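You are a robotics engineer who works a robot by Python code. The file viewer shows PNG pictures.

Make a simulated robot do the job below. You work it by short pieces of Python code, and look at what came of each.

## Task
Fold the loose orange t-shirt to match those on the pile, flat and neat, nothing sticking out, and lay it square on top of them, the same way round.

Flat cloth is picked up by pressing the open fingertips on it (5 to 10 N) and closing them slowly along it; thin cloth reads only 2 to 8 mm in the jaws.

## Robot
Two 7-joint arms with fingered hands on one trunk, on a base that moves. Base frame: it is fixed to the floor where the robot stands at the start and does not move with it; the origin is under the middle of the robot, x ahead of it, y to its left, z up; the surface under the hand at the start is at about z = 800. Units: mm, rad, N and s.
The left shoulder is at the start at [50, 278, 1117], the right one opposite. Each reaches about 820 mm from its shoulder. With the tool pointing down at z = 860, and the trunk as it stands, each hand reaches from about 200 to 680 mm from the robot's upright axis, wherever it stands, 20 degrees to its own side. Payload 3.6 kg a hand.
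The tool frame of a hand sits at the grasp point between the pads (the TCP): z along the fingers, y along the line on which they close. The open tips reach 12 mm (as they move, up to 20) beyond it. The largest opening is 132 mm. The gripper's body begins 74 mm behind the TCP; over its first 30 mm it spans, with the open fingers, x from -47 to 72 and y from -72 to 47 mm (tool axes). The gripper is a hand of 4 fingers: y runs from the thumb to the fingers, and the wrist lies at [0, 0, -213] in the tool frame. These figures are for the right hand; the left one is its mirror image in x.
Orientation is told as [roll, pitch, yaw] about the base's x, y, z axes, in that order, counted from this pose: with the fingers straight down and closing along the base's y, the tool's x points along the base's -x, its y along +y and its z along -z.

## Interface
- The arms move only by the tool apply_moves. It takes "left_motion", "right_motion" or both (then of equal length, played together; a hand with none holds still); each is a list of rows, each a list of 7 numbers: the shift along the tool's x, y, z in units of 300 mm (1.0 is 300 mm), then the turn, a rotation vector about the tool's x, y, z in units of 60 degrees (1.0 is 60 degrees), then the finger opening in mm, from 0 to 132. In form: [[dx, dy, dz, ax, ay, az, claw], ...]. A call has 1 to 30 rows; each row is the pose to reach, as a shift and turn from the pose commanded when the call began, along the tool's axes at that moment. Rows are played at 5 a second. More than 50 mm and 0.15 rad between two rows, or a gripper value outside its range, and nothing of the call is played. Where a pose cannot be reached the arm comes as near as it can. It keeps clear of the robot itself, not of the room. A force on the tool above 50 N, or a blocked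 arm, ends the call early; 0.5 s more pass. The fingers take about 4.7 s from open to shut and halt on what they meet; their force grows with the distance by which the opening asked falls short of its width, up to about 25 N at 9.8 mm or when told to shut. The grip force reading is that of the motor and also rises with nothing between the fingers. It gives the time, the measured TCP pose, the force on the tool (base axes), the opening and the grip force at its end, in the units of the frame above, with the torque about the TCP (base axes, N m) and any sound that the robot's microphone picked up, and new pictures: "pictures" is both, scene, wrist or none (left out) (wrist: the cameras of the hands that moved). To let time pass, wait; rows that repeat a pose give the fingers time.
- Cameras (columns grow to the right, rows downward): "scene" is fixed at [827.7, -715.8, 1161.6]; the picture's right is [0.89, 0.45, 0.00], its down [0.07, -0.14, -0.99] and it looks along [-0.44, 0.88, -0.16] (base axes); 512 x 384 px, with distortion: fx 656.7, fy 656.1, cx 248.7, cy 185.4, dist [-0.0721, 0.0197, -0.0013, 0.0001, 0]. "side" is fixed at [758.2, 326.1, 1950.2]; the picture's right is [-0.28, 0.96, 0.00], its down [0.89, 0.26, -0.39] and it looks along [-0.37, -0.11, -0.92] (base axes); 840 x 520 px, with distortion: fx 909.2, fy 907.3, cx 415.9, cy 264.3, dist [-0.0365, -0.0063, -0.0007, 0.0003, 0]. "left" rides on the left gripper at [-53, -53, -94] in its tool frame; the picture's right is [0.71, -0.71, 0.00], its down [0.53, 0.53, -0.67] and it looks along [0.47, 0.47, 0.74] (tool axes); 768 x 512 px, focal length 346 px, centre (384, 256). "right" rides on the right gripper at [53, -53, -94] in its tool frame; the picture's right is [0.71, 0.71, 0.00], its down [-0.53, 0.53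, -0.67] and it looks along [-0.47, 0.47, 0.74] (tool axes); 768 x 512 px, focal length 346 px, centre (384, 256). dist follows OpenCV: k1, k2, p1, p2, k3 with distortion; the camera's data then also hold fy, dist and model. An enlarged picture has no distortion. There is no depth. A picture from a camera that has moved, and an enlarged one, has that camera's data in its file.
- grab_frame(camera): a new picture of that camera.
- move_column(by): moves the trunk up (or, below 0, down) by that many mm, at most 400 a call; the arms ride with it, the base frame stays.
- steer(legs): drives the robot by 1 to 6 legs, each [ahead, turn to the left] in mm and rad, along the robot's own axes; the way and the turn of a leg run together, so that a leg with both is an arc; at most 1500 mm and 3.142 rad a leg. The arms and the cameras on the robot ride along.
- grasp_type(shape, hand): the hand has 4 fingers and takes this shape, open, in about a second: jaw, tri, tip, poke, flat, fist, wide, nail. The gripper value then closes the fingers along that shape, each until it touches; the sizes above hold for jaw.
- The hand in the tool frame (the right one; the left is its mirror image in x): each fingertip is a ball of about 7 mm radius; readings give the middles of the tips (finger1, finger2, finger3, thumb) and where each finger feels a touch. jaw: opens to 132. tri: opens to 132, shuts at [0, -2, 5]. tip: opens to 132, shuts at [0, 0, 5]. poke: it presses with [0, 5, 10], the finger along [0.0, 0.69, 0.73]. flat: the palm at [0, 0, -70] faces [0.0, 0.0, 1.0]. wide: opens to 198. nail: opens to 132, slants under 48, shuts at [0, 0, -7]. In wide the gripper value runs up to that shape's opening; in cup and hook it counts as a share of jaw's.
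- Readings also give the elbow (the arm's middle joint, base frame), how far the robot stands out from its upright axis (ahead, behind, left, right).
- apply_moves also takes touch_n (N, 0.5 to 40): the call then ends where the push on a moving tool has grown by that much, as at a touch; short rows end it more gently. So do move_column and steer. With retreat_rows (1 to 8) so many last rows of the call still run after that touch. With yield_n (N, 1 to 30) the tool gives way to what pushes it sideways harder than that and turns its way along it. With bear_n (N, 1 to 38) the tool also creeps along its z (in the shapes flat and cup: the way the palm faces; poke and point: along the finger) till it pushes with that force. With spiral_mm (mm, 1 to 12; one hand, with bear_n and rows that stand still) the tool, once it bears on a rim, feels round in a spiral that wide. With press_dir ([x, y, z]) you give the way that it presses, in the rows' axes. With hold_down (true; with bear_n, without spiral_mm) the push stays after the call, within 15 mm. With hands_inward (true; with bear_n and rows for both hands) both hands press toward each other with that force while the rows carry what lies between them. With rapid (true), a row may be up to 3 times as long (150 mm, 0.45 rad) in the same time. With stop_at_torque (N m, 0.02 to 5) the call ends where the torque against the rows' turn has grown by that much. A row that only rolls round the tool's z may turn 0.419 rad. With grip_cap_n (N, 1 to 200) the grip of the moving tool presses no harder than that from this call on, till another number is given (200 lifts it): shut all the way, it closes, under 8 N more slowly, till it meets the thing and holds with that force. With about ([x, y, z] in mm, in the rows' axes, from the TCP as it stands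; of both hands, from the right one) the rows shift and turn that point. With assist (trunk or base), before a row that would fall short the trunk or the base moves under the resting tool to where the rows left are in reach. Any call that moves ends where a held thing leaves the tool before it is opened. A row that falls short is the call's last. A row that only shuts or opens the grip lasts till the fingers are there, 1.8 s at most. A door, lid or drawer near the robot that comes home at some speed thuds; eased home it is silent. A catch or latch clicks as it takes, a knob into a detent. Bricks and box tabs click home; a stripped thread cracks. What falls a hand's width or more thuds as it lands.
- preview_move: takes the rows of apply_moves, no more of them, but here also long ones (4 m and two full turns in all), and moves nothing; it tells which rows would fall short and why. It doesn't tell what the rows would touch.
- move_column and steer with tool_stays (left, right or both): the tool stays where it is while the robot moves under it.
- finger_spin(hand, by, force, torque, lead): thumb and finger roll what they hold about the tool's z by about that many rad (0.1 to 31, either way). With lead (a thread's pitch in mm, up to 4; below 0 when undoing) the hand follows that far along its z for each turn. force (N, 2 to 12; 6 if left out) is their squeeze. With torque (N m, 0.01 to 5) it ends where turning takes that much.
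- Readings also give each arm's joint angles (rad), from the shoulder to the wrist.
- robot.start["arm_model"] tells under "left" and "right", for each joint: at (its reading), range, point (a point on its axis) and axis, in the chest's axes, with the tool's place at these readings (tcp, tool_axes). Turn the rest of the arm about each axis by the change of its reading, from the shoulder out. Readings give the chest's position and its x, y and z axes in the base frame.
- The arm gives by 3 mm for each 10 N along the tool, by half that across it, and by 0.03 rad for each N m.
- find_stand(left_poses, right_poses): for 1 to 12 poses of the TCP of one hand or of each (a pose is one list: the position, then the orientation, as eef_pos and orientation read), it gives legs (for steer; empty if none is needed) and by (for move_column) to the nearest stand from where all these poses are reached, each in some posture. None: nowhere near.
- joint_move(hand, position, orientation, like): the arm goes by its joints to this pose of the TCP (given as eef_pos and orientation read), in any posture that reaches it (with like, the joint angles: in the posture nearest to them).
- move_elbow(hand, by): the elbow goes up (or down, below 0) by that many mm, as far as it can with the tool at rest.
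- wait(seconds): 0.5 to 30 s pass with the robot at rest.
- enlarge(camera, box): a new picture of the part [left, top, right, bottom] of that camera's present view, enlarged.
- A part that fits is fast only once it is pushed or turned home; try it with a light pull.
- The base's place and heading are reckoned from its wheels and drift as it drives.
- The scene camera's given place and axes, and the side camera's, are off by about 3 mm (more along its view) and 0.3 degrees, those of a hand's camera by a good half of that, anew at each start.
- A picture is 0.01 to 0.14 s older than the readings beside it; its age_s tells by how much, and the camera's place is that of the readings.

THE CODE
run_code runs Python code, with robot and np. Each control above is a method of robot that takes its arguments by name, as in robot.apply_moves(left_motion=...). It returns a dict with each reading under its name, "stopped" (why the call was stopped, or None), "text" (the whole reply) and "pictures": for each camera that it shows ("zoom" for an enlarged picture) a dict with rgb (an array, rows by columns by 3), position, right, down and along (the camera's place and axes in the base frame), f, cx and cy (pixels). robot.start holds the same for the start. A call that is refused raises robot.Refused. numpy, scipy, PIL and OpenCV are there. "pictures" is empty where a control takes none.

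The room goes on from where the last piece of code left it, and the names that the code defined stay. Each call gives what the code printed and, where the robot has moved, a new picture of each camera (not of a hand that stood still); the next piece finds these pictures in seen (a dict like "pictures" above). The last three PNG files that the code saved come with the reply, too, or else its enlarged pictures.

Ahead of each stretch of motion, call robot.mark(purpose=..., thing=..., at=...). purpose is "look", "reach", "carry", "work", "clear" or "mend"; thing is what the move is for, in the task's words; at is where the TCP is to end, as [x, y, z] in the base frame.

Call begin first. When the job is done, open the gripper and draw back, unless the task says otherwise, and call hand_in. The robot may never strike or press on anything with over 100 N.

Request:
begin()

```text
The code runs in /workdir/runs/start0.
clock: 0.0
left_eef_pos: [298.9, 327.4, 1038.4]
left_orientation: [0.002, 0.009, 0.002]
left_wrist_force: [0.0, 0.0, 0.0]
left_moment: [0.0, 0.0, 0.0]
left_grip_width: 131.9
left_grip_force: 0.0
left_shape: jaw
left_fingertips: [[-73.5, 0.3, 4.4], [0.0, 72.4, 5.3], [73.4, -0.5, 5.7], [-0.2, -72.6, 4.9]]
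left_joint angles: [1.292, 1.642, -0.742, 2.34, -1.094, 1.726, -0.478]
left_elbow: [146.0, 566.0, 1196.8]
right_eef_pos: [283.8, 49.0, 1115.9]
right_orientation: [0.003, -0.002, 0.005]
right_wrist_force: [0.0, 0.0, 0.0]
right_moment: [0.0, 0.0, 0.0]
right_grip_width: 131.9
right_grip_force: 0.0
right_shape: jaw
right_fingertips: [[72.7, 0.1, 4.7], [-0.2, 72.3, 4.9], [-71.8, 0.0, 5.6], [0.4, -72.7, 5.0]]
right_joint angles: [2.103, 0.424, -1.114, 1.677, 2.084, -1.676, 0.211]
right_elbow: [319.1, -234.8, 1285.0]
trunk travel left (down, up): [-380.0, 295.0]
robot x, y, heading: [2.5, 3.3, -0.003]
stands out: [390.0, 250.0, 630.0, 340.0]
chest position: [10.5, 0.3, 1103.1]
chest axes: [[0.9989, -0.0001, -0.0474], [0.0001, 1.0, -0.0001], [0.0474, 0.0001, 0.9989]]
at 0 s; pictures: scene, right, left, side
```

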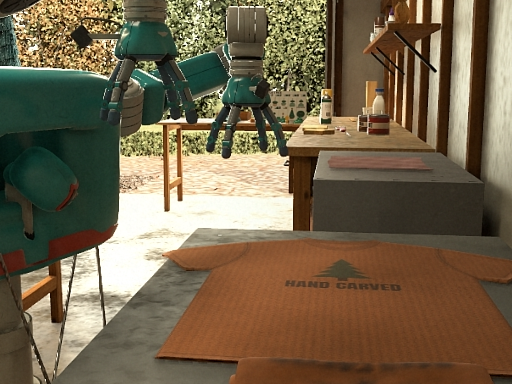

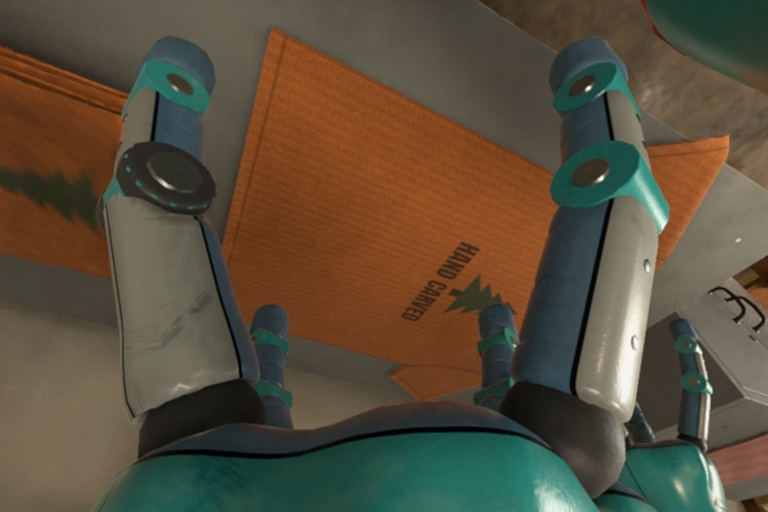

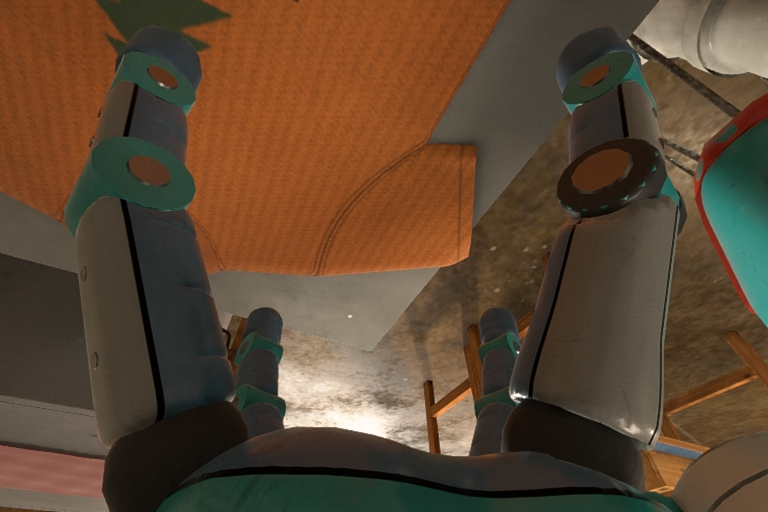

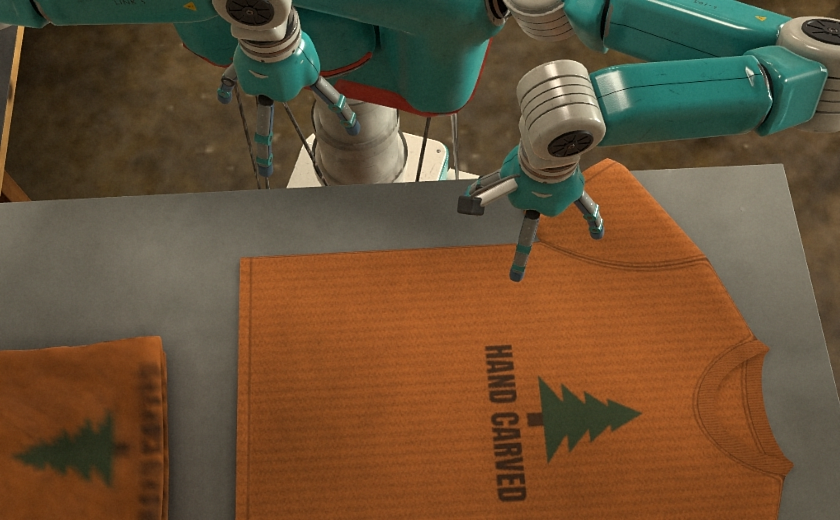

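```python
import numpy as np, cv2, json
from PIL import Image
s=robot.start
for k,v in s.items():
    if k not in ('pictures','text'): print(k, v)
for k,p in s['pictures'].items():
    print(k, {a:(b if a!='rgb' else b.shape) for a,b in p.items()})
import os; print(os.listdir('.'))
```

```text
stopped None
clock 0.0
left_eef_pos [298.9, 327.4, 1038.4]
left_orientation [0.002, 0.009, 0.002]
left_wrist_force [0.0, 0.0, 0.0]
left_moment [0.0, 0.0, 0.0]
left_grip_width 131.9
left_grip_force 0.0
left_shape jaw
left_fingertips [[-73.5, 0.3, 4.4], [0.0, 72.4, 5.3], [73.4, -0.5, 5.7], [-0.2, -72.6, 4.9]]
left_joint angles [1.292, 1.642, -0.742, 2.34, -1.094, 1.726, -0.478]
left_elbow [146.0, 566.0, 1196.8]
right_eef_pos [283.8, 49.0, 1115.9]
right_orientation [0.003, -0.002, 0.005]
right_wrist_force [0.0, 0.0, 0.0]
right_moment [0.0, 0.0, 0.0]
right_grip_width 131.9
right_grip_force 0.0
right_shape jaw
right_fingertips [[72.7, 0.1, 4.7], [-0.2, 72.3, 4.9], [-71.8, 0.0, 5.6], [0.4, -72.7, 5.0]]
right_joint angles [2.103, 0.424, -1.114, 1.677, 2.084, -1.676, 0.211]
right_elbow [319.1, -234.8, 1285.0]
trunk travel left (down, up) [-380.0, 295.0]
robot x, y, heading [2.5, 3.3, -0.003]
stands out [390.0, 250.0, 630.0, 340.0]
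chest position [10.5, 0.3, 1103.1]
chest axes [[0.9989, -0.0001, -0.0474], [0.0001, 1.0, -0.0001], [0.0474, 0.0001, 0.9989]]
arm_model {'left': {'at': [1.29119, 1.64305, -0.74194, 2.33979, -1.09502, 1.72578, -0.47805], 'range': [[-1.15192, 2.96706], [-0.40143, 2.56563], [-2.56563, 2.56563], [0.03491, 2.51327], [-2.86234, 2.86234], [-2.00713, 2.00713], [-3.00197, 3.00197]], 'point': [[19.1, 214.5, 1.5], [38.4, 278.2, 15.4], [58.7, 367.1, 36.8], [130.5, 565.6, 100.1], [193.4, 498.5, 129.9], [281.5, 326.9, 163.4], [283.7, 327.0, 108.4]], 'axis': [[0.0002, -0.9553, -0.2956], [0.2752, -0.2841, 0.9184], [-0.2169, -0.9491, -0.2286], [0.5044, 0.0915, -0.8586], [-0.4498, 0.8766, -0.1708], [0.8862, 0.4618, 0.0364], [-0.0401, -0.0019, 0.9992]], 'slides': [False, False, False, False, False, False, False], 'tcp': [290.0, 327.3, -49.3], 'tool_axes': [[-0.9992, -0.0019, -0.0401], [-0.002, 1.0, 0.0018], [0.0401, 0.0019, -0.9992]]}, 'right': {'at': [2.1026, 0.42359, -1.11404, 1.67709, 2.0848, -1.67587, 0.21084], 'range': [[-1.15192, 2.96706], [-0.40143, 2.56563], [-2.56563, 2.56563], [0.03491, 2.51327], [-2.86234, 2.86234], [-2.00713, 2.00713], [-3.00197, 3.00197]], 'point': [[19.1, -214.6, 1.5], [36.4, -273.7, 30.4], [116.5, -270.8, 78.9], [299.4, -235.5, 196.4], [303.7, -142.1, 220.9], [260.9, 48.1, 240.1], [263.6, 48.3, 185.1]], 'axis': [[-0.0002, -0.9554, 0.2955], [0.5077, -0.2547, -0.823], [0.8549, 0.031, 0.5178], [-0.5026, -0.1977, 0.8416], [-0.2185, 0.971, 0.0976], [0.9755, 0.2146, 0.0488], [0.0492, 0.0035, -0.9988]], 'slides': [False, False, False, False, False, False, False], 'tcp': [271.4, 48.8, 27.4], 'tool_axes': [[-0.9988, -0.0055, -0.0492], [-0.0057, 1.0, 0.0032], [0.0492, 0.0035, -0.9988]]}}
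scene {'position': array([ 827.7, -715.8, 1161.6]), 'right': array([0.8928, 0.4504, 0.    ]), 'down': array([ 0.0711, -0.141 , -0.9874]), 'along': array([-0.4448,  0.8816, -0.1579]), 'f': 656.7, 'cx': 248.7, 'cy': 185.4, 'fy': 656.1, 'dist': array([-0.0721,  0.0197, -0.0013,  0.0001,  0.    ]), 'model': 'radial', 'age_s': 0.104, 'rgb': (384, 512, 3)}
right {'position': array([ 230.3,   -4.7, 1209.8]), 'right': array([-0.711 ,  0.7032,  0.0016]), 'down': array([0.5222, 0.5265, 0.6709]), 'along': array([ 0.4709,  0.478 , -0.7415]), 'f': 346.5, 'cx': 384.0, 'cy': 256.0, 'age_s': 0.019, 'rgb': (512, 768, 3)}
left {'position': array([ 352.7,  274.6, 1131.6]), 'right': array([-0.7057, -0.7085,  0.0038]), 'down': array([-0.522 ,  0.5237,  0.6733]), 'along': array([-0.4791,  0.4731, -0.7393]), 'f': 346.5, 'cx': 384.0, 'cy': 256.0, 'age_s': 0.034, 'rgb': (512, 768, 3)}
side {'position': array([ 758.2,  326.1, 1950.2]), 'right': array([-0.2787,  0.9604,  0.    ]), 'down': array([ 0.885 ,  0.2568, -0.3883]), 'along': array([-0.3729, -0.1082, -0.9215]), 'f': 909.2, 'cx': 415.9, 'cy': 264.3, 'fy': 907.3, 'dist': array([-0.0365, -0.0063, -0.0007,  0.0003,  0.    ]), 'model': 'radial', 'age_s': 0.102, 'rgb': (520, 840, 3)}
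['now.json', '.link', '.new', '.mark', '.shown', 'printed.txt', 'pics']
at 0 s; pictures: none, as the robot has not moved
```

```python
def proj(p,P):
    P=np.asarray(P,float); d=P-np.asarray(p['position'])
    z=d@p['along']; x=(d@p['right'])/z; y=(d@p['down'])/z
    if 'dist' in p and p['dist'] is not None:
        k1,k2,p1,p2,k3=p['dist']; r2=x*x+y*y
        rad=1+k1*r2+k2*r2**2+k3*r2**3
        x,y=x*rad+2*p1*x*y+p2*(r2+2*x*x), y*rad+p1*(r2+2*y*y)+2*p2*x*y
    u=p['f']*x+p['cx']; v=p.get('fy',p['f'])*y+p['cy']
    u=np.where(z>0,u,-1e4)
    return np.stack([u,v],-1)
def ray(p,uv):
    uv=np.asarray(uv,float).reshape(-1,2)
    K=np.array([[p['f'],0,p['cx']],[0,p.get('fy',p['f']),p['cy']],[0,0,1]])
    d=np.array(p['dist']) if 'dist' in p and p['dist'] is not None else np.zeros(5)
    n=cv2.undistortPoints(uv.reshape(-1,1,2),K,d).reshape(-1,2)
    r=n[:,:1]*p['right']+n[:,1:]*p['down']+p['along']
    return r/np.linalg.norm(r,axis=1,keepdims=True)
def back(p,uv,z=800):
    r=ray(p,uv); t=(z-p['position'][2])/r[:,2]
    return (p['position']+r*t[:,None]).squeeze()
def tri(obs):
    A=np.zeros((3,3));b=np.zeros(3)
    for p,uv in obs:
        r=ray(p,uv)[0];M=np.eye(3)-np.outer(r,r);A+=M;b+=M@p['position']
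    X=np.linalg.solve(A,b)
    return X,[np.round(proj(p,X)-uv,1) for p,uv in obs]
def topmap(p,z=800,xr=(150,1050),yr=(-600,700),sc=1.0,grid=True):
    # picture: columns = +y to the right, rows = +x downward (as side camera)
    ys=np.arange(yr[0],yr[1],1/sc); xs=np.arange(xr[0],xr[1],1/sc)
    Y,X=np.meshgrid(ys,xs)
    uv=proj(p,np.stack([X,Y,np.full_like(X,z)],-1)).astype(np.float32)
    im=cv2.remap(np.ascontiguousarray(p['rgb']),uv[...,0],uv[...,1],cv2.INTER_CUBIC)
    if grid:
        ov=im.copy()
        for y in range(int(np.ceil(yr[0]/100)*100),yr[1],100):
            c=int((y-yr[0])*sc); cv2.line(ov,(c,0),(c,im.shape[0]),(255,255,255),1); cv2.putText(im,str(y),(c+2,12),0,0.4,(255,255,0),1); cv2.putText(ov,str(y),(c+2,12),0,0.4,(255,255,0),1)
        for x in range(int(np.ceil(xr[0]/100)*100),xr[1],100):
            r=int((x-xr[0])*sc); cv2.line(ov,(0,r),(im.shape[1],r),(255,255,255),1); cv2.putText(im,str(x),(2,r-2),0,0.4,(255,255,0),1); cv2.putText(ov,str(x),(2,r-2),0,0.4,(255,255,0),1)
        im=cv2.addWeighted(im,0.65,ov,0.35,0)
    return im
def save(im,n): Image.fromarray(im).save(n)
P0=s['pictures']
save(topmap(P0['side']),'m_side.png'); save(topmap(P0['scene']),'m_scene.png'); save(topmap(P0['right']),'m_right.png')
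```

```text
at 0 s; pictures: m_side.png, m_scene.png, m_right.png
```

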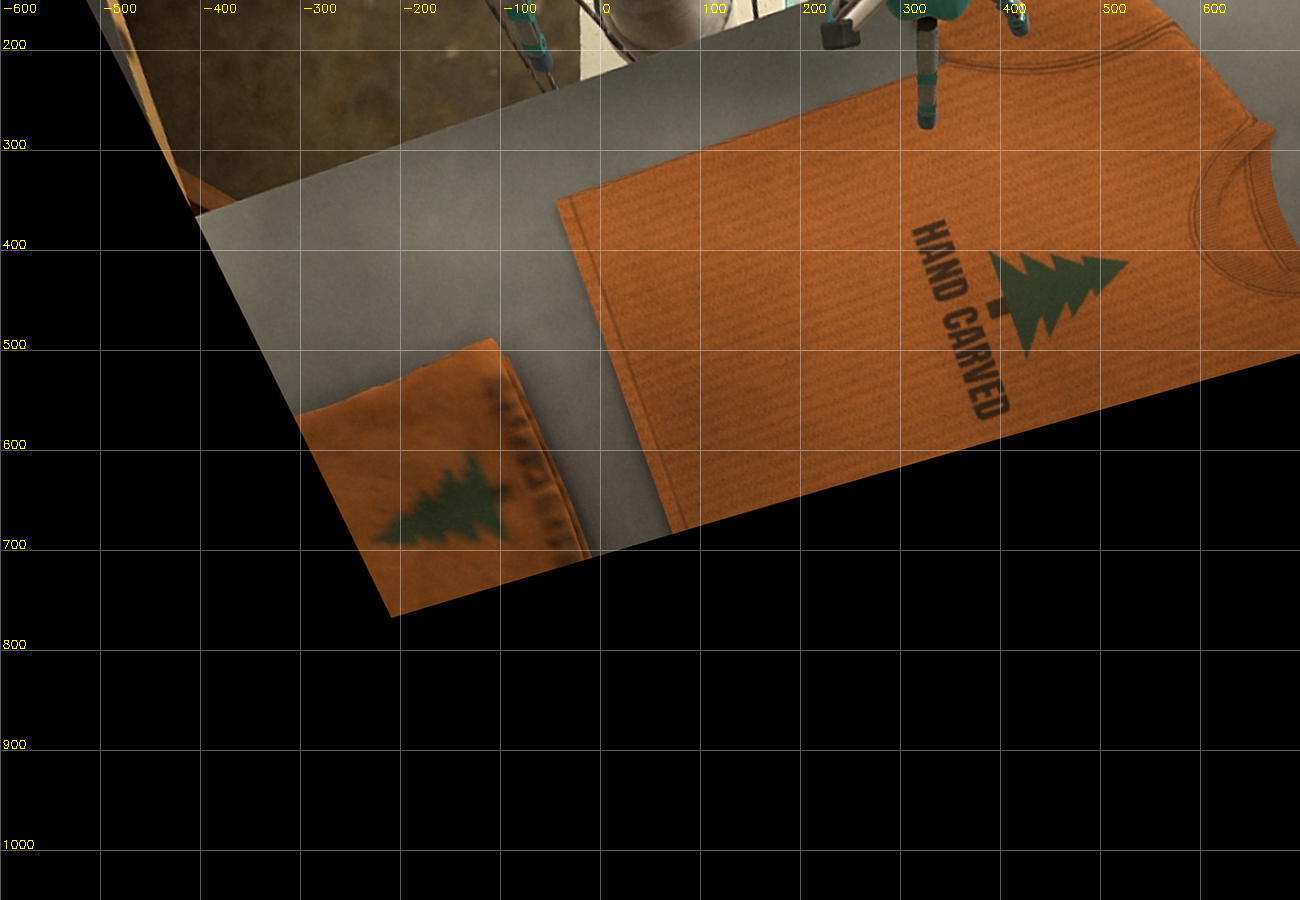

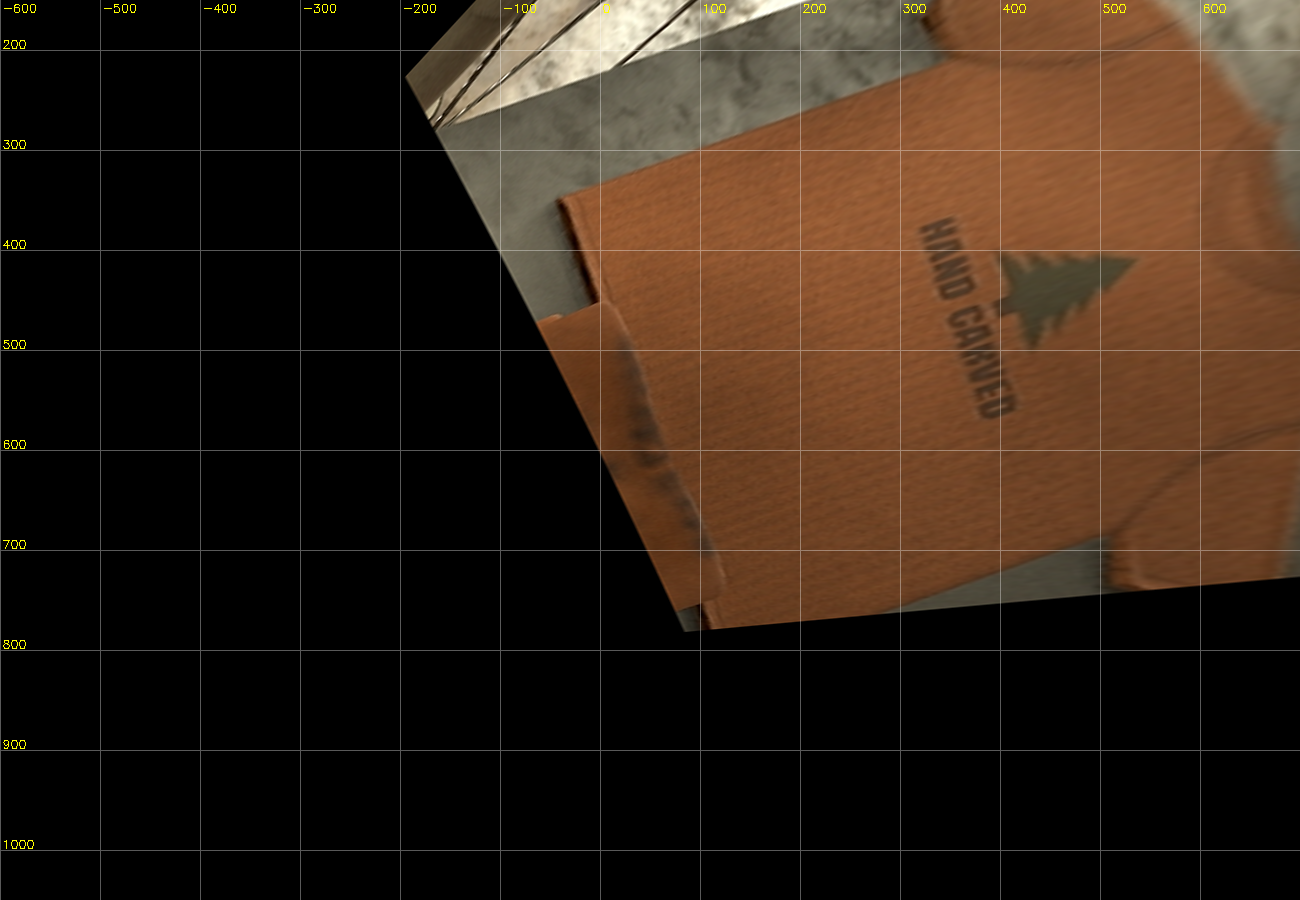

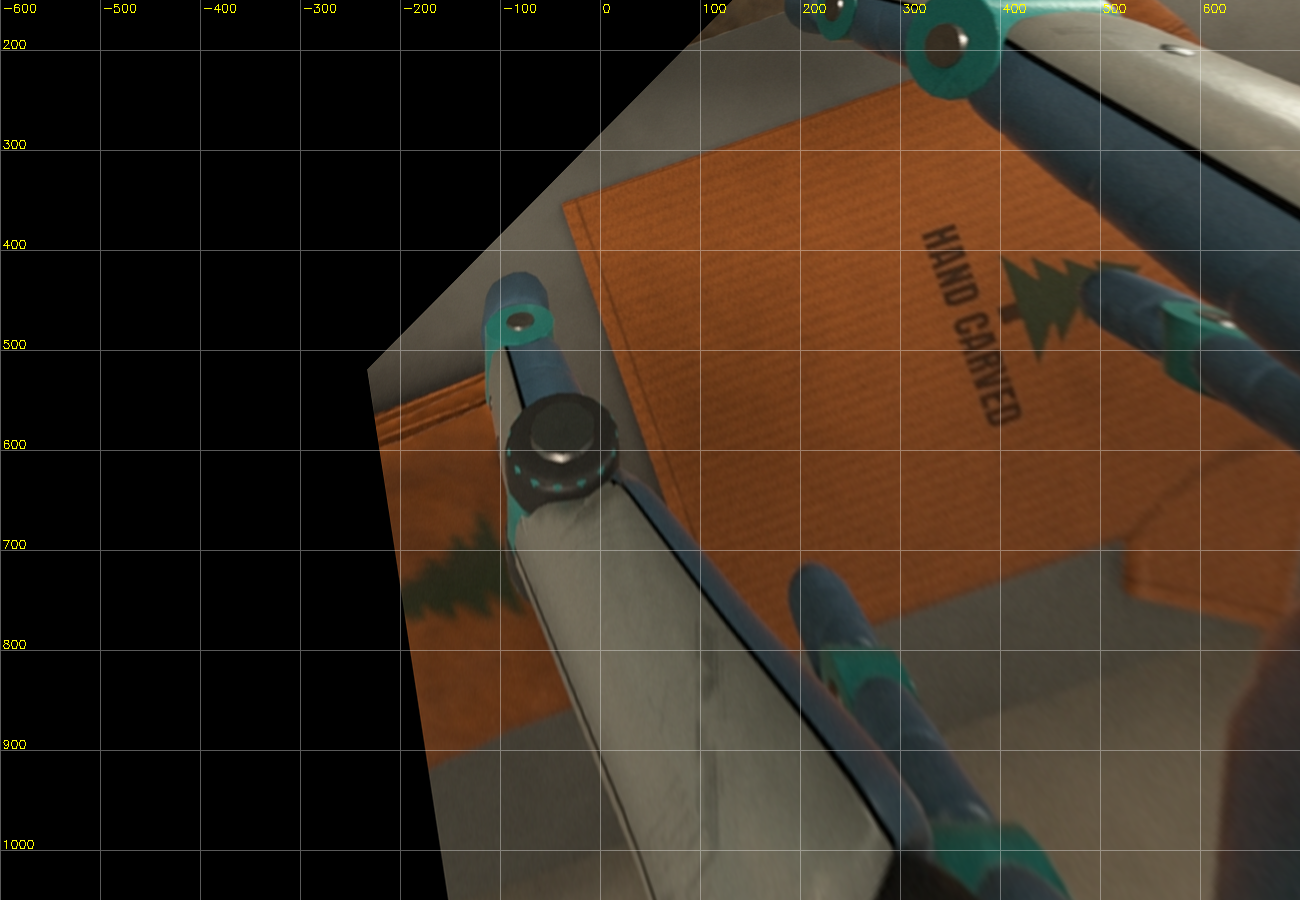

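```python
z1=robot.enlarge(camera='side',box=[0,310,230,520])['pictures']['zoom']
z2=robot.enlarge(camera='scene',box=[200,300,512,384])['pictures']['zoom']
z3=robot.enlarge(camera='right',box=[0,20,200,300])['pictures']['zoom']
for z in (z1,z2,z3): print({a:(b if a!='rgb' else b.shape) for a,b in z.items()})
```

```text
{'position': array([ 758.2,  326.1, 1950.2]), 'right': array([-0.2787,  0.9604,  0.    ]), 'down': array([ 0.885 ,  0.2568, -0.3883]), 'along': array([-0.3729, -0.1082, -0.9215]), 'f': 2210.4, 'cx': 1053.6, 'cy': -111.7, 'age_s': 0.102, 'rgb': (519, 840, 3)}
{'position': array([ 827.7, -715.8, 1161.6]), 'right': array([0.8928, 0.4504, 0.    ]), 'down': array([ 0.0711, -0.141 , -0.9874]), 'along': array([-0.4448,  0.8816, -0.1579]), 'f': 1059.9, 'cx': 79.1, 'cy': 54.5, 'age_s': 0.104, 'rgb': (384, 512, 3)}
{'position': array([ 230.3,   -4.7, 1209.8]), 'right': array([-0.711 ,  0.7032,  0.0016]), 'down': array([0.5222, 0.5265, 0.6709]), 'along': array([ 0.4709,  0.478 , -0.7415]), 'f': 633.7, 'cx': 702.2, 'cy': 431.5, 'age_s': 0.019, 'rgb': (512, 768, 3)}
at 0 s; pictures: 002_zoom.png, 003_zoom.png, 004_zoom.png
```

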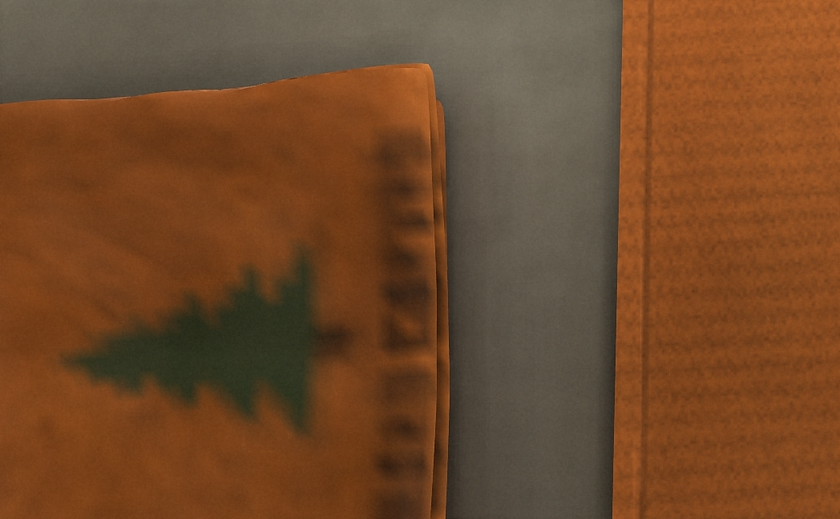

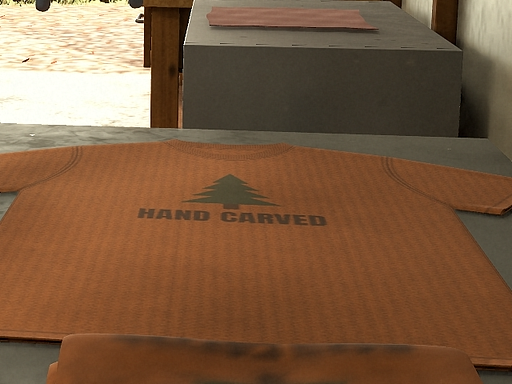

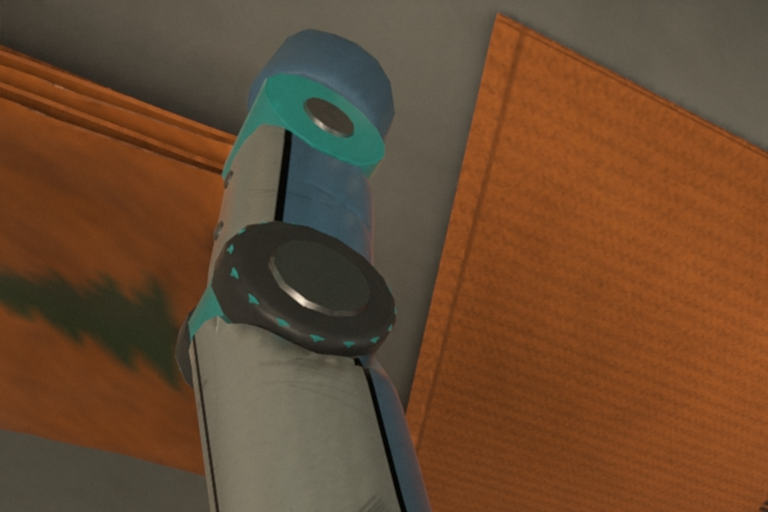

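```python
z1=robot.enlarge(camera='side',box=[640,320,840,510])['pictures']['zoom']
z2=robot.enlarge(camera='side',box=[520,140,800,320])['pictures']['zoom']
z3=robot.enlarge(camera='left',box=[170,110,520,340])['pictures']['zoom']
```

```text
at 0 s; pictures: 005_zoom.png, 006_zoom.png, 007_zoom.png
```

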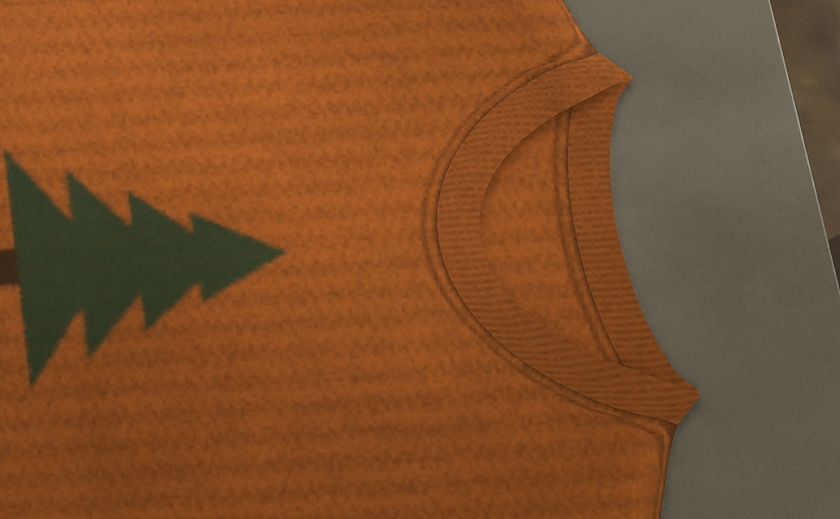

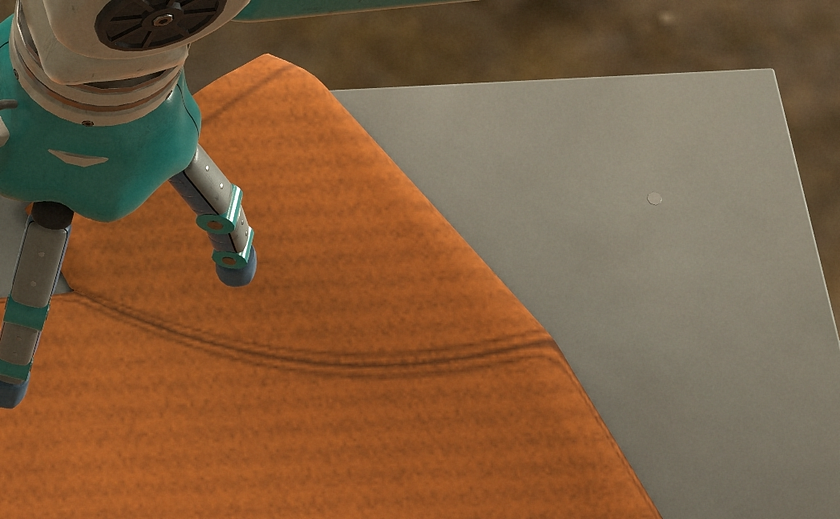

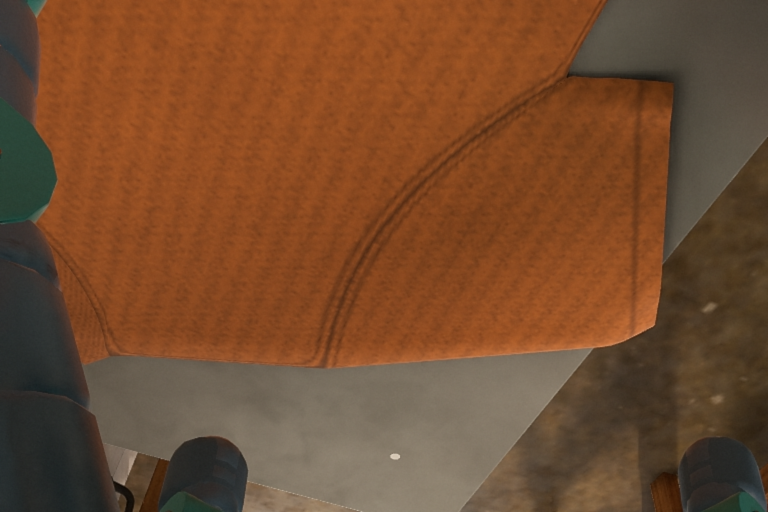

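```python
e=back(P0['side'],[[2,203],[783,164],[840,408]],800); print(e)
d=e[1]-e[0]; TH=np.arctan2(-d[0],d[1]); print(np.degrees(TH))
TH=np.radians(19.5)
V=np.array([np.cos(TH),np.sin(TH),0]); U=np.array([-np.sin(TH),np.cos(TH),0]); Z=np.array([0,0,1.])
def T2B(v,u,z): return v*V+u*U+z*Z
def B2T(P): P=np.asarray(P,float); return np.stack([P@V,P@U,P[...,2]],-1)
def tmap(p,z=800,vr=(100,1100),ur=(-750,750),sc=0.9,grid=100):
    us=np.arange(ur[0],ur[1],1/sc); vs=np.arange(vr[0],vr[1],1/sc)
    UU,VV=np.meshgrid(us,vs)
    W=VV[...,None]*V+UU[...,None]*U+z*Z
    uv=proj(p,W).astype(np.float32)
    im=cv2.remap(np.ascontiguousarray(p['rgb']),uv[...,0],uv[...,1],cv2.INTER_CUBIC)
    if grid:
        ov=im.copy()
        for y in range(int(np.ceil(ur[0]/grid)*grid),ur[1],grid):
            c=int(round((y-ur[0])*sc)); cv2.line(ov,(c,0),(c,im.shape[0]),(255,255,255),1)
            for a in (im,ov): cv2.putText(a,str(y),(c+2,12),0,0.4,(255,255,0),1)
        for x in range(int(np.ceil(vr[0]/grid)*grid),vr[1],grid):
            r=int(round((x-vr[0])*sc)); cv2.line(ov,(0,r),(im.shape[1],r),(255,255,255),1)
            for a in (im,ov): cv2.putText(a,str(x),(2,r-2),0,0.4,(255,255,0),1)
        im=cv2.addWeighted(im,0.7,ov,0.3,0)
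    return im
print(B2T(e))
save(tmap(P0['side']),'m_side.png'); save(tmap(P0['scene']),'m_scene.png'); save(tmap(P0['right']),'m_right.png')
```

```text
[[ 366.14592833 -401.97903576  800.        ]
 [  -7.15672113  657.97067823  800.        ]
 [ 334.36666412  776.33599441  800.        ]]
19.401703962467753
[[ 210.96098443 -501.14414001  800.        ]
 [ 212.88890329  622.61942383  800.        ]
 [ 574.33417085  620.19263338  800.        ]]
at 0 s; pictures: m_side.png, m_scene.png, m_right.png
```

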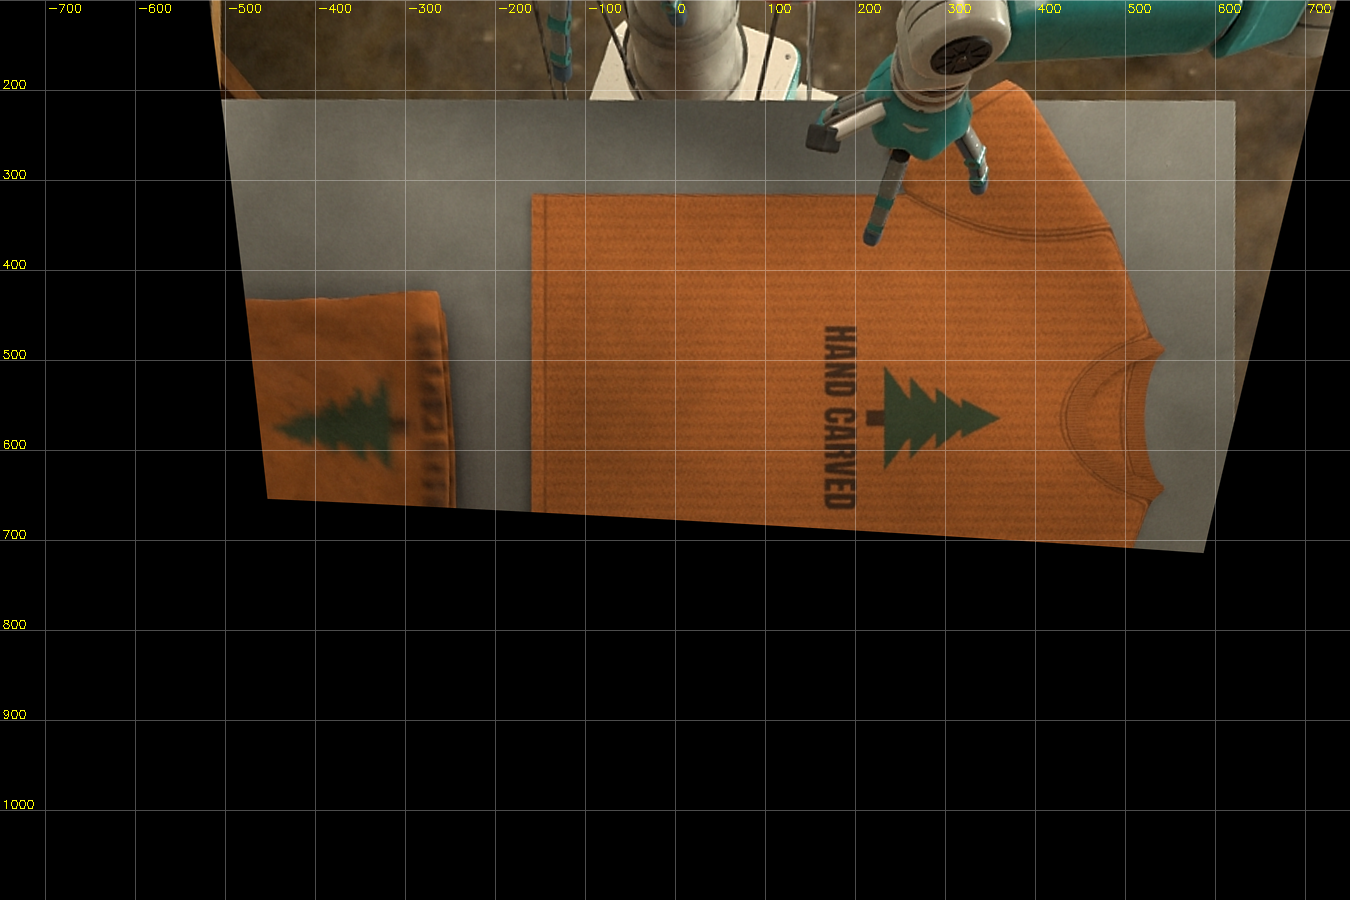

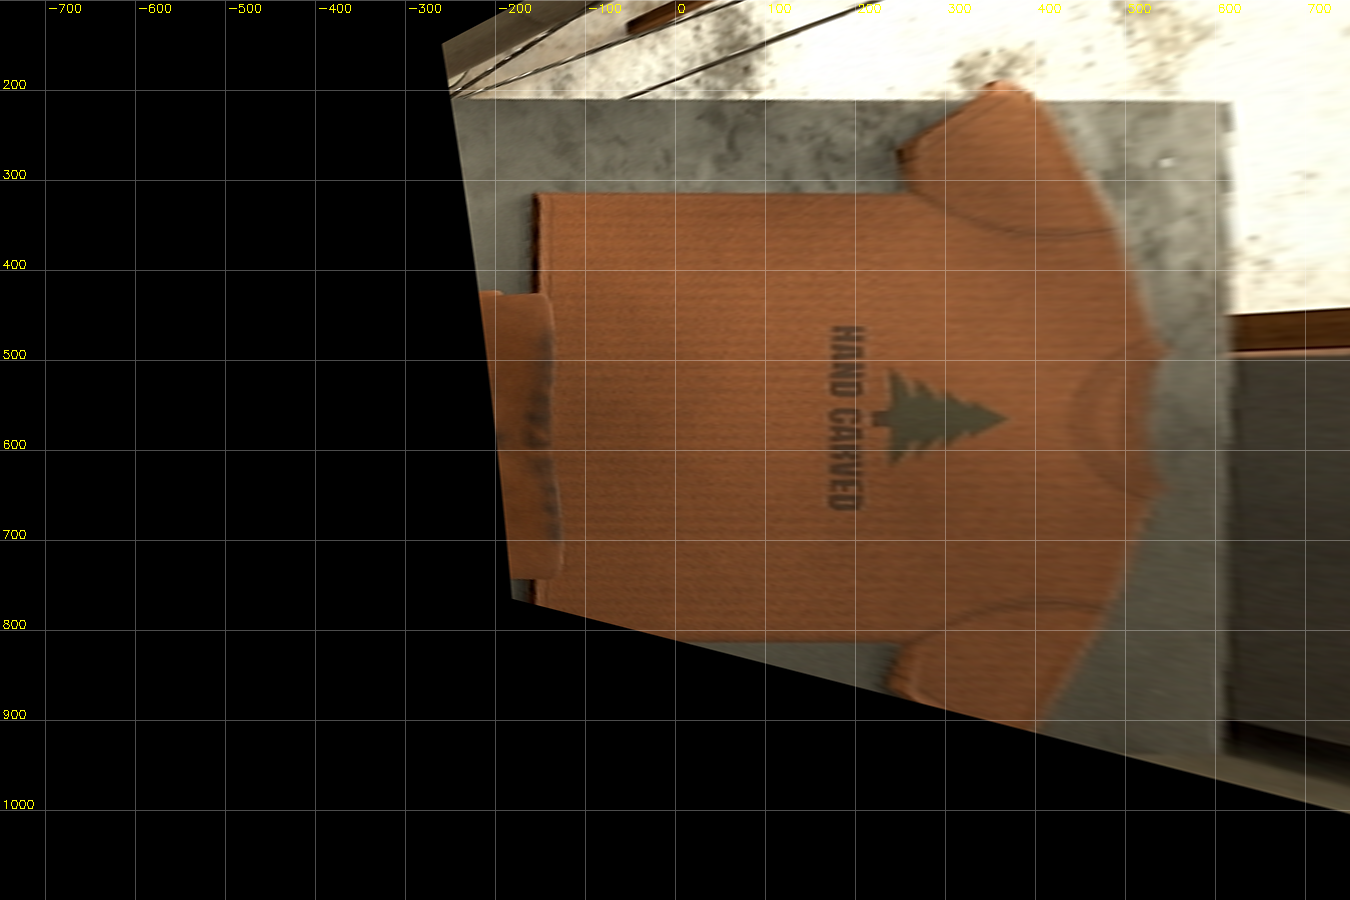

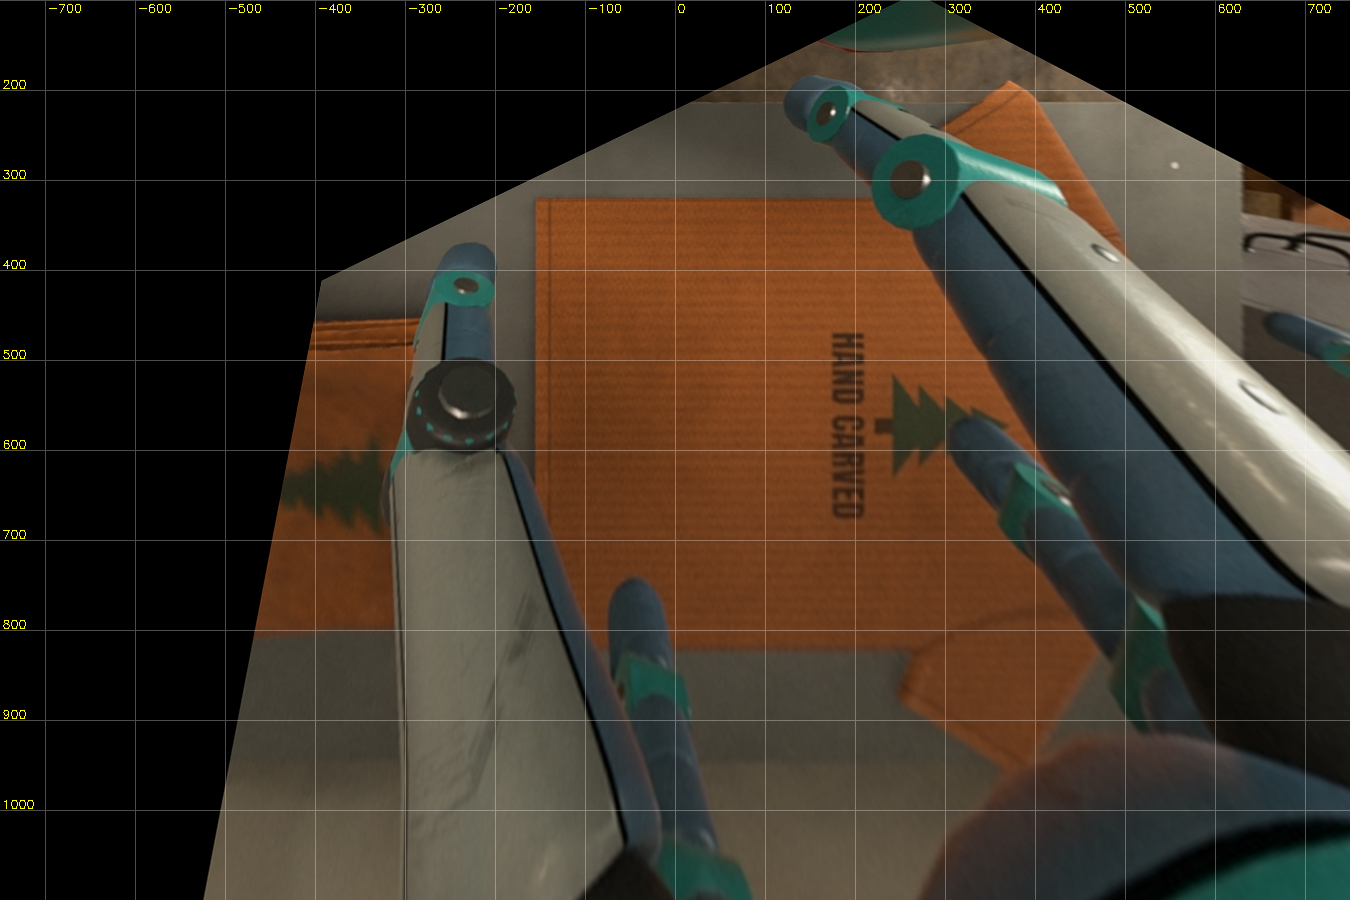

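```python
from scipy.spatial.transform import Rotation as Rot
from scipy.optimize import least_squares
R0=np.diag([-1.,1,-1])
def ori2R(o): return Rot.from_euler('xyz',o).as_matrix()@R0
def R2ori(R): return Rot.from_matrix(R@R0.T).as_euler('xyz')
AM=s['arm_model']
def fk(h,q,full=False):
    m=AM[h]; R=np.eye(3); t=np.zeros(3); pts=[]
    for i in range(7):
        p=np.array(m['point'][i]); a=np.array(m['axis'][i]); a=a/np.linalg.norm(a)
        pts.append(R@p+t)
        Ri=Rot.from_rotvec(a*(q[i]-m['at'][i])).as_matrix()
        t=R@(p-Ri@p)+t; R=R@Ri
    P=R@np.array(m['tcp'])+t; Rt=R@np.array(m['tool_axes']).T
    return (P,Rt,np.array(pts)) if full else (P,Rt)
for h in AM:
    p=np.array(AM[h]['point']); print(h,np.linalg.norm(p[3]-p[1]),np.linalg.norm(p[5]-p[3]),np.linalg.norm(np.array(AM[h]['tcp'])-p[5]))
# pile height: tree tip / corners seen by two cameras
for z in (840,850,860):
    print(z,'side tip',B2T(back(P0['side'],[13,458],z)),'side corner',B2T(back(P0['side'],[161,336],z)),'scene corners',B2T(back(P0['scene'],[[238,361],[484,366]],z)).round(0))
ims=[tmap(P0[c],z=850,vr=(380,800),ur=(-520,-200),sc=1.4,grid=50) for c in ('side','scene','right')]
save(np.hstack(ims),'pile.png')
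# reach questions
def pose(v,u,z,yaw=0,tilt=0,side=0):
    R=Rot.from_rotvec(Z*TH).as_matrix()@Rot.from_euler('xyz',[np.radians(side),-np.radians(tilt),0]).as_matrix()@Rot.from_euler('z',np.radians(yaw)).as_matrix()@R0
    return T2B(v,u,z),R
def plist(pr): return [float(x) for x in list(pr[0])+list(R2ori(pr[1]))]
for v in (413,600,700,800):
    r=robot.find_stand(left_poses=[plist(pose(v,490,812))],right_poses=[plist(pose(v,-150,812))])
    print(v,r['text'])
```

```text
left 313.45695079228983 289.4573889193365 212.87014821247246
right 313.3436452203874 289.51839319808334 212.96016059347812
840 side tip [ 586.13481982 -427.15203018  840.        ] side corner [ 437.79940254 -251.87617631  840.        ] scene corners [[ 438. -241.  840.]
 [ 720. -224.  840.]]
850 side tip [ 588.27344688 -422.81537859  850.        ] side corner [ 441.27414397 -249.118302    850.        ] scene corners [[ 441. -263.  850.]
 [ 715. -246.  850.]]
860 side tip [ 590.41207393 -418.478727    860.        ] side corner [ 444.74888539 -246.36042769  860.        ] scene corners [[ 445. -285.  860.]
 [ 709. -269.  860.]]
413 legs: []
by: 0.0
600 legs: [[0.0, 0.785], [106.1, 0.0], [0.0, -0.524]]
by: -100.0
700 legs: [[0.0, 1.107], [167.7, 0.0], [0.0, -0.845]]
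by: -100.0
800 legs: None
by: None
at 0 s; pictures: scene, side, pile.png
```

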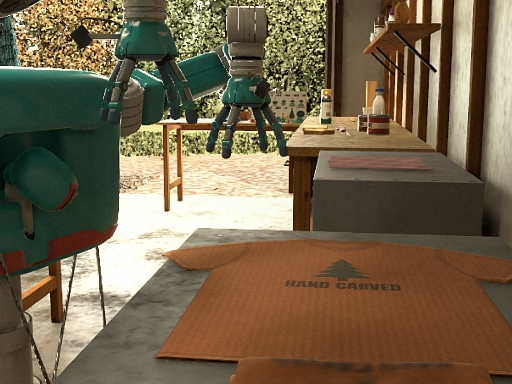

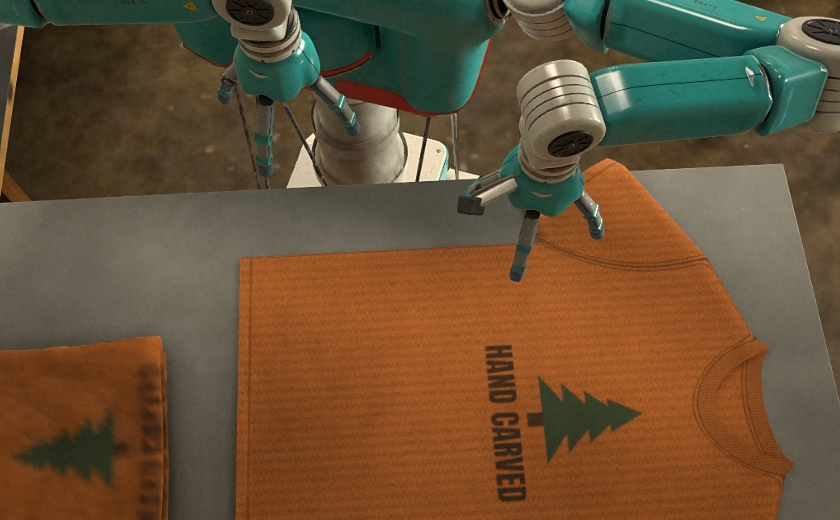

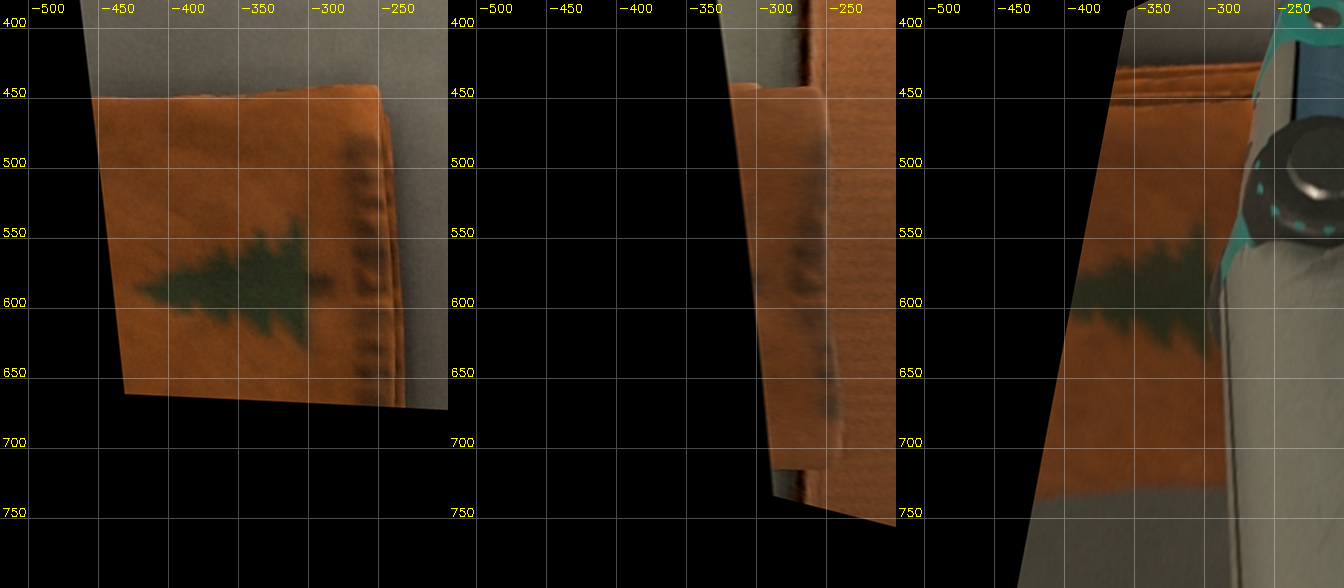

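```python
from scipy.spatial.transform import Slerp
from scipy.interpolate import PchipInterpolator, CubicSpline
last=dict(s)
CMD={h:(np.array(s[h+'_eef_pos']),ori2R(s[h+'_orientation'])) for h in ('left','right')}
GR={'left':132.,'right':132.}
def meas(h,r=None):
    r=r or last; return np.array(r[h+'_eef_pos']),ori2R(r[h+'_orientation'])
def sync(*hs):
    for h in (hs or ('left','right')): CMD[h]=meas(h)
def rows_for(h,poses,grips,base=None):
    P,R=base or CMD[h]; out=[]
    for (p,r),g in zip(poses,grips):
        out.append([float(x) for x in list(R.T@(p-P)/300)+list(Rot.from_matrix(R.T@r).as_rotvec()/(np.pi/3))]+[float(g)])
    return out
def rep(r):
    global last
    last=r
    print('t',r['clock'],'stopped',r['stopped'])
    for h in ('left','right'):
        P,R=meas(h); Rt=Rot.from_rotvec(-Z*TH).as_matrix()@R
        print(' ',h,'vuz',B2T(P).round(1),'ori_t',np.degrees(R2ori(Rt)).round(1),'F',B2T(np.array(r[h+'_wrist_force'])).round(1),'w',r[h+'_grip_width'],'gf',r[h+'_grip_force'],'q',np.round(r[h+'_joint angles'],2),'elb',B2T(np.array(r[h+'_elbow'])).round(0))
    ex=[l for l in r['text'].split('\n') if not any(l.startswith(k) for k in ('left_','right_','clock','chest','stands','trunk travel'))]
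    print('  ',' | '.join(ex))
def play(L=None,R=None,gL=None,gR=None,preview=False,**kw):
    a={}
    for h,ps,g in (('left',L,gL),('right',R,gR)):
        if ps is None: continue
        if g is None: g=GR[h]
        if np.isscalar(g): g=[g]*len(ps)
        a[h+'_motion']=rows_for(h,ps,g)
    if preview:
        r=robot.preview_move(**a); print(r['text']); return r
    r=robot.apply_moves(**a,**kw); rep(r)
    for h,ps in (('left',L),('right',R)):
        if ps is None: continue
        GR[h]=a[h+'_motion'][-1][6]
        if r['stopped'] or kw.get('bear_n') or np.linalg.norm(meas(h)[0]-ps[-1][0])>6: sync(h)
        else: CMD[h]=ps[-1]
    return r
def ease(n):
    t=np.arange(1,n+1)/n; return 0.5*t+0.5*(3*t**2-2*t**3)
def line(a,b,n=None,step=32,ang=0.10,fr=None):
    d=np.linalg.norm(b[0]-a[0]); w=Rot.from_matrix(b[1]@a[1].T).as_rotvec()
    if n is None: n=max(2,int(np.ceil(max(d/step,np.linalg.norm(w)/ang))))
    return [(a[0]+(b[0]-a[0])*f,Rot.from_rotvec(w*f).as_matrix()@a[1]) for f in (ease(n) if fr is None else fr)]
tgt=pose(400,-250,1100,yaw=-90)
ps=line(CMD['right'],tgt)
play(R=ps,preview=True)
robot.mark(purpose='look',thing='the pile of t-shirts',at=list(map(float,tgt[0])))
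r=play(R=ps,pictures='wrist')
save(tmap(r['pictures']['right'],z=848,vr=(300,900),ur=(-800,-100),sc=1.5,grid=50),'pile.png')
```

```text
every row is in reach
right fingertips at the last pose, as now bent (base frame): [[436.0, -34.0, 1096.0], [528.0, -78.0, 1096.0], [484.0, -170.0, 1096.0], [391.0, -127.0, 1096.0]]
t 3.8 stopped None
  left vuz [ 390.8  208.5 1038.1] ori_t [  0.1   0.5 -19.4] F [ 0.2 -0.2 -0.3] w 131.9 gf 0.1 q [ 1.29  1.64 -0.74  2.34 -1.09  1.73 -0.48] elb [ 327.  485. 1197.]
  right vuz [ 398.9 -249.2 1100.8] ori_t [ -0.1   0.1 -90. ] F [-0.4  0.   0. ] w 131.9 gf 0.1 q [ 1.98  0.78 -1.35  1.49  2.02 -1.7   0.82] elb [ 184. -438. 1267.]
   right joints allow a turn about the tool's z of: [2.618, -3.84] | robot x, y, heading: [2.5, 3.3, -0.003]
at 4 s; pictures: scene, right, side, pile.png
```

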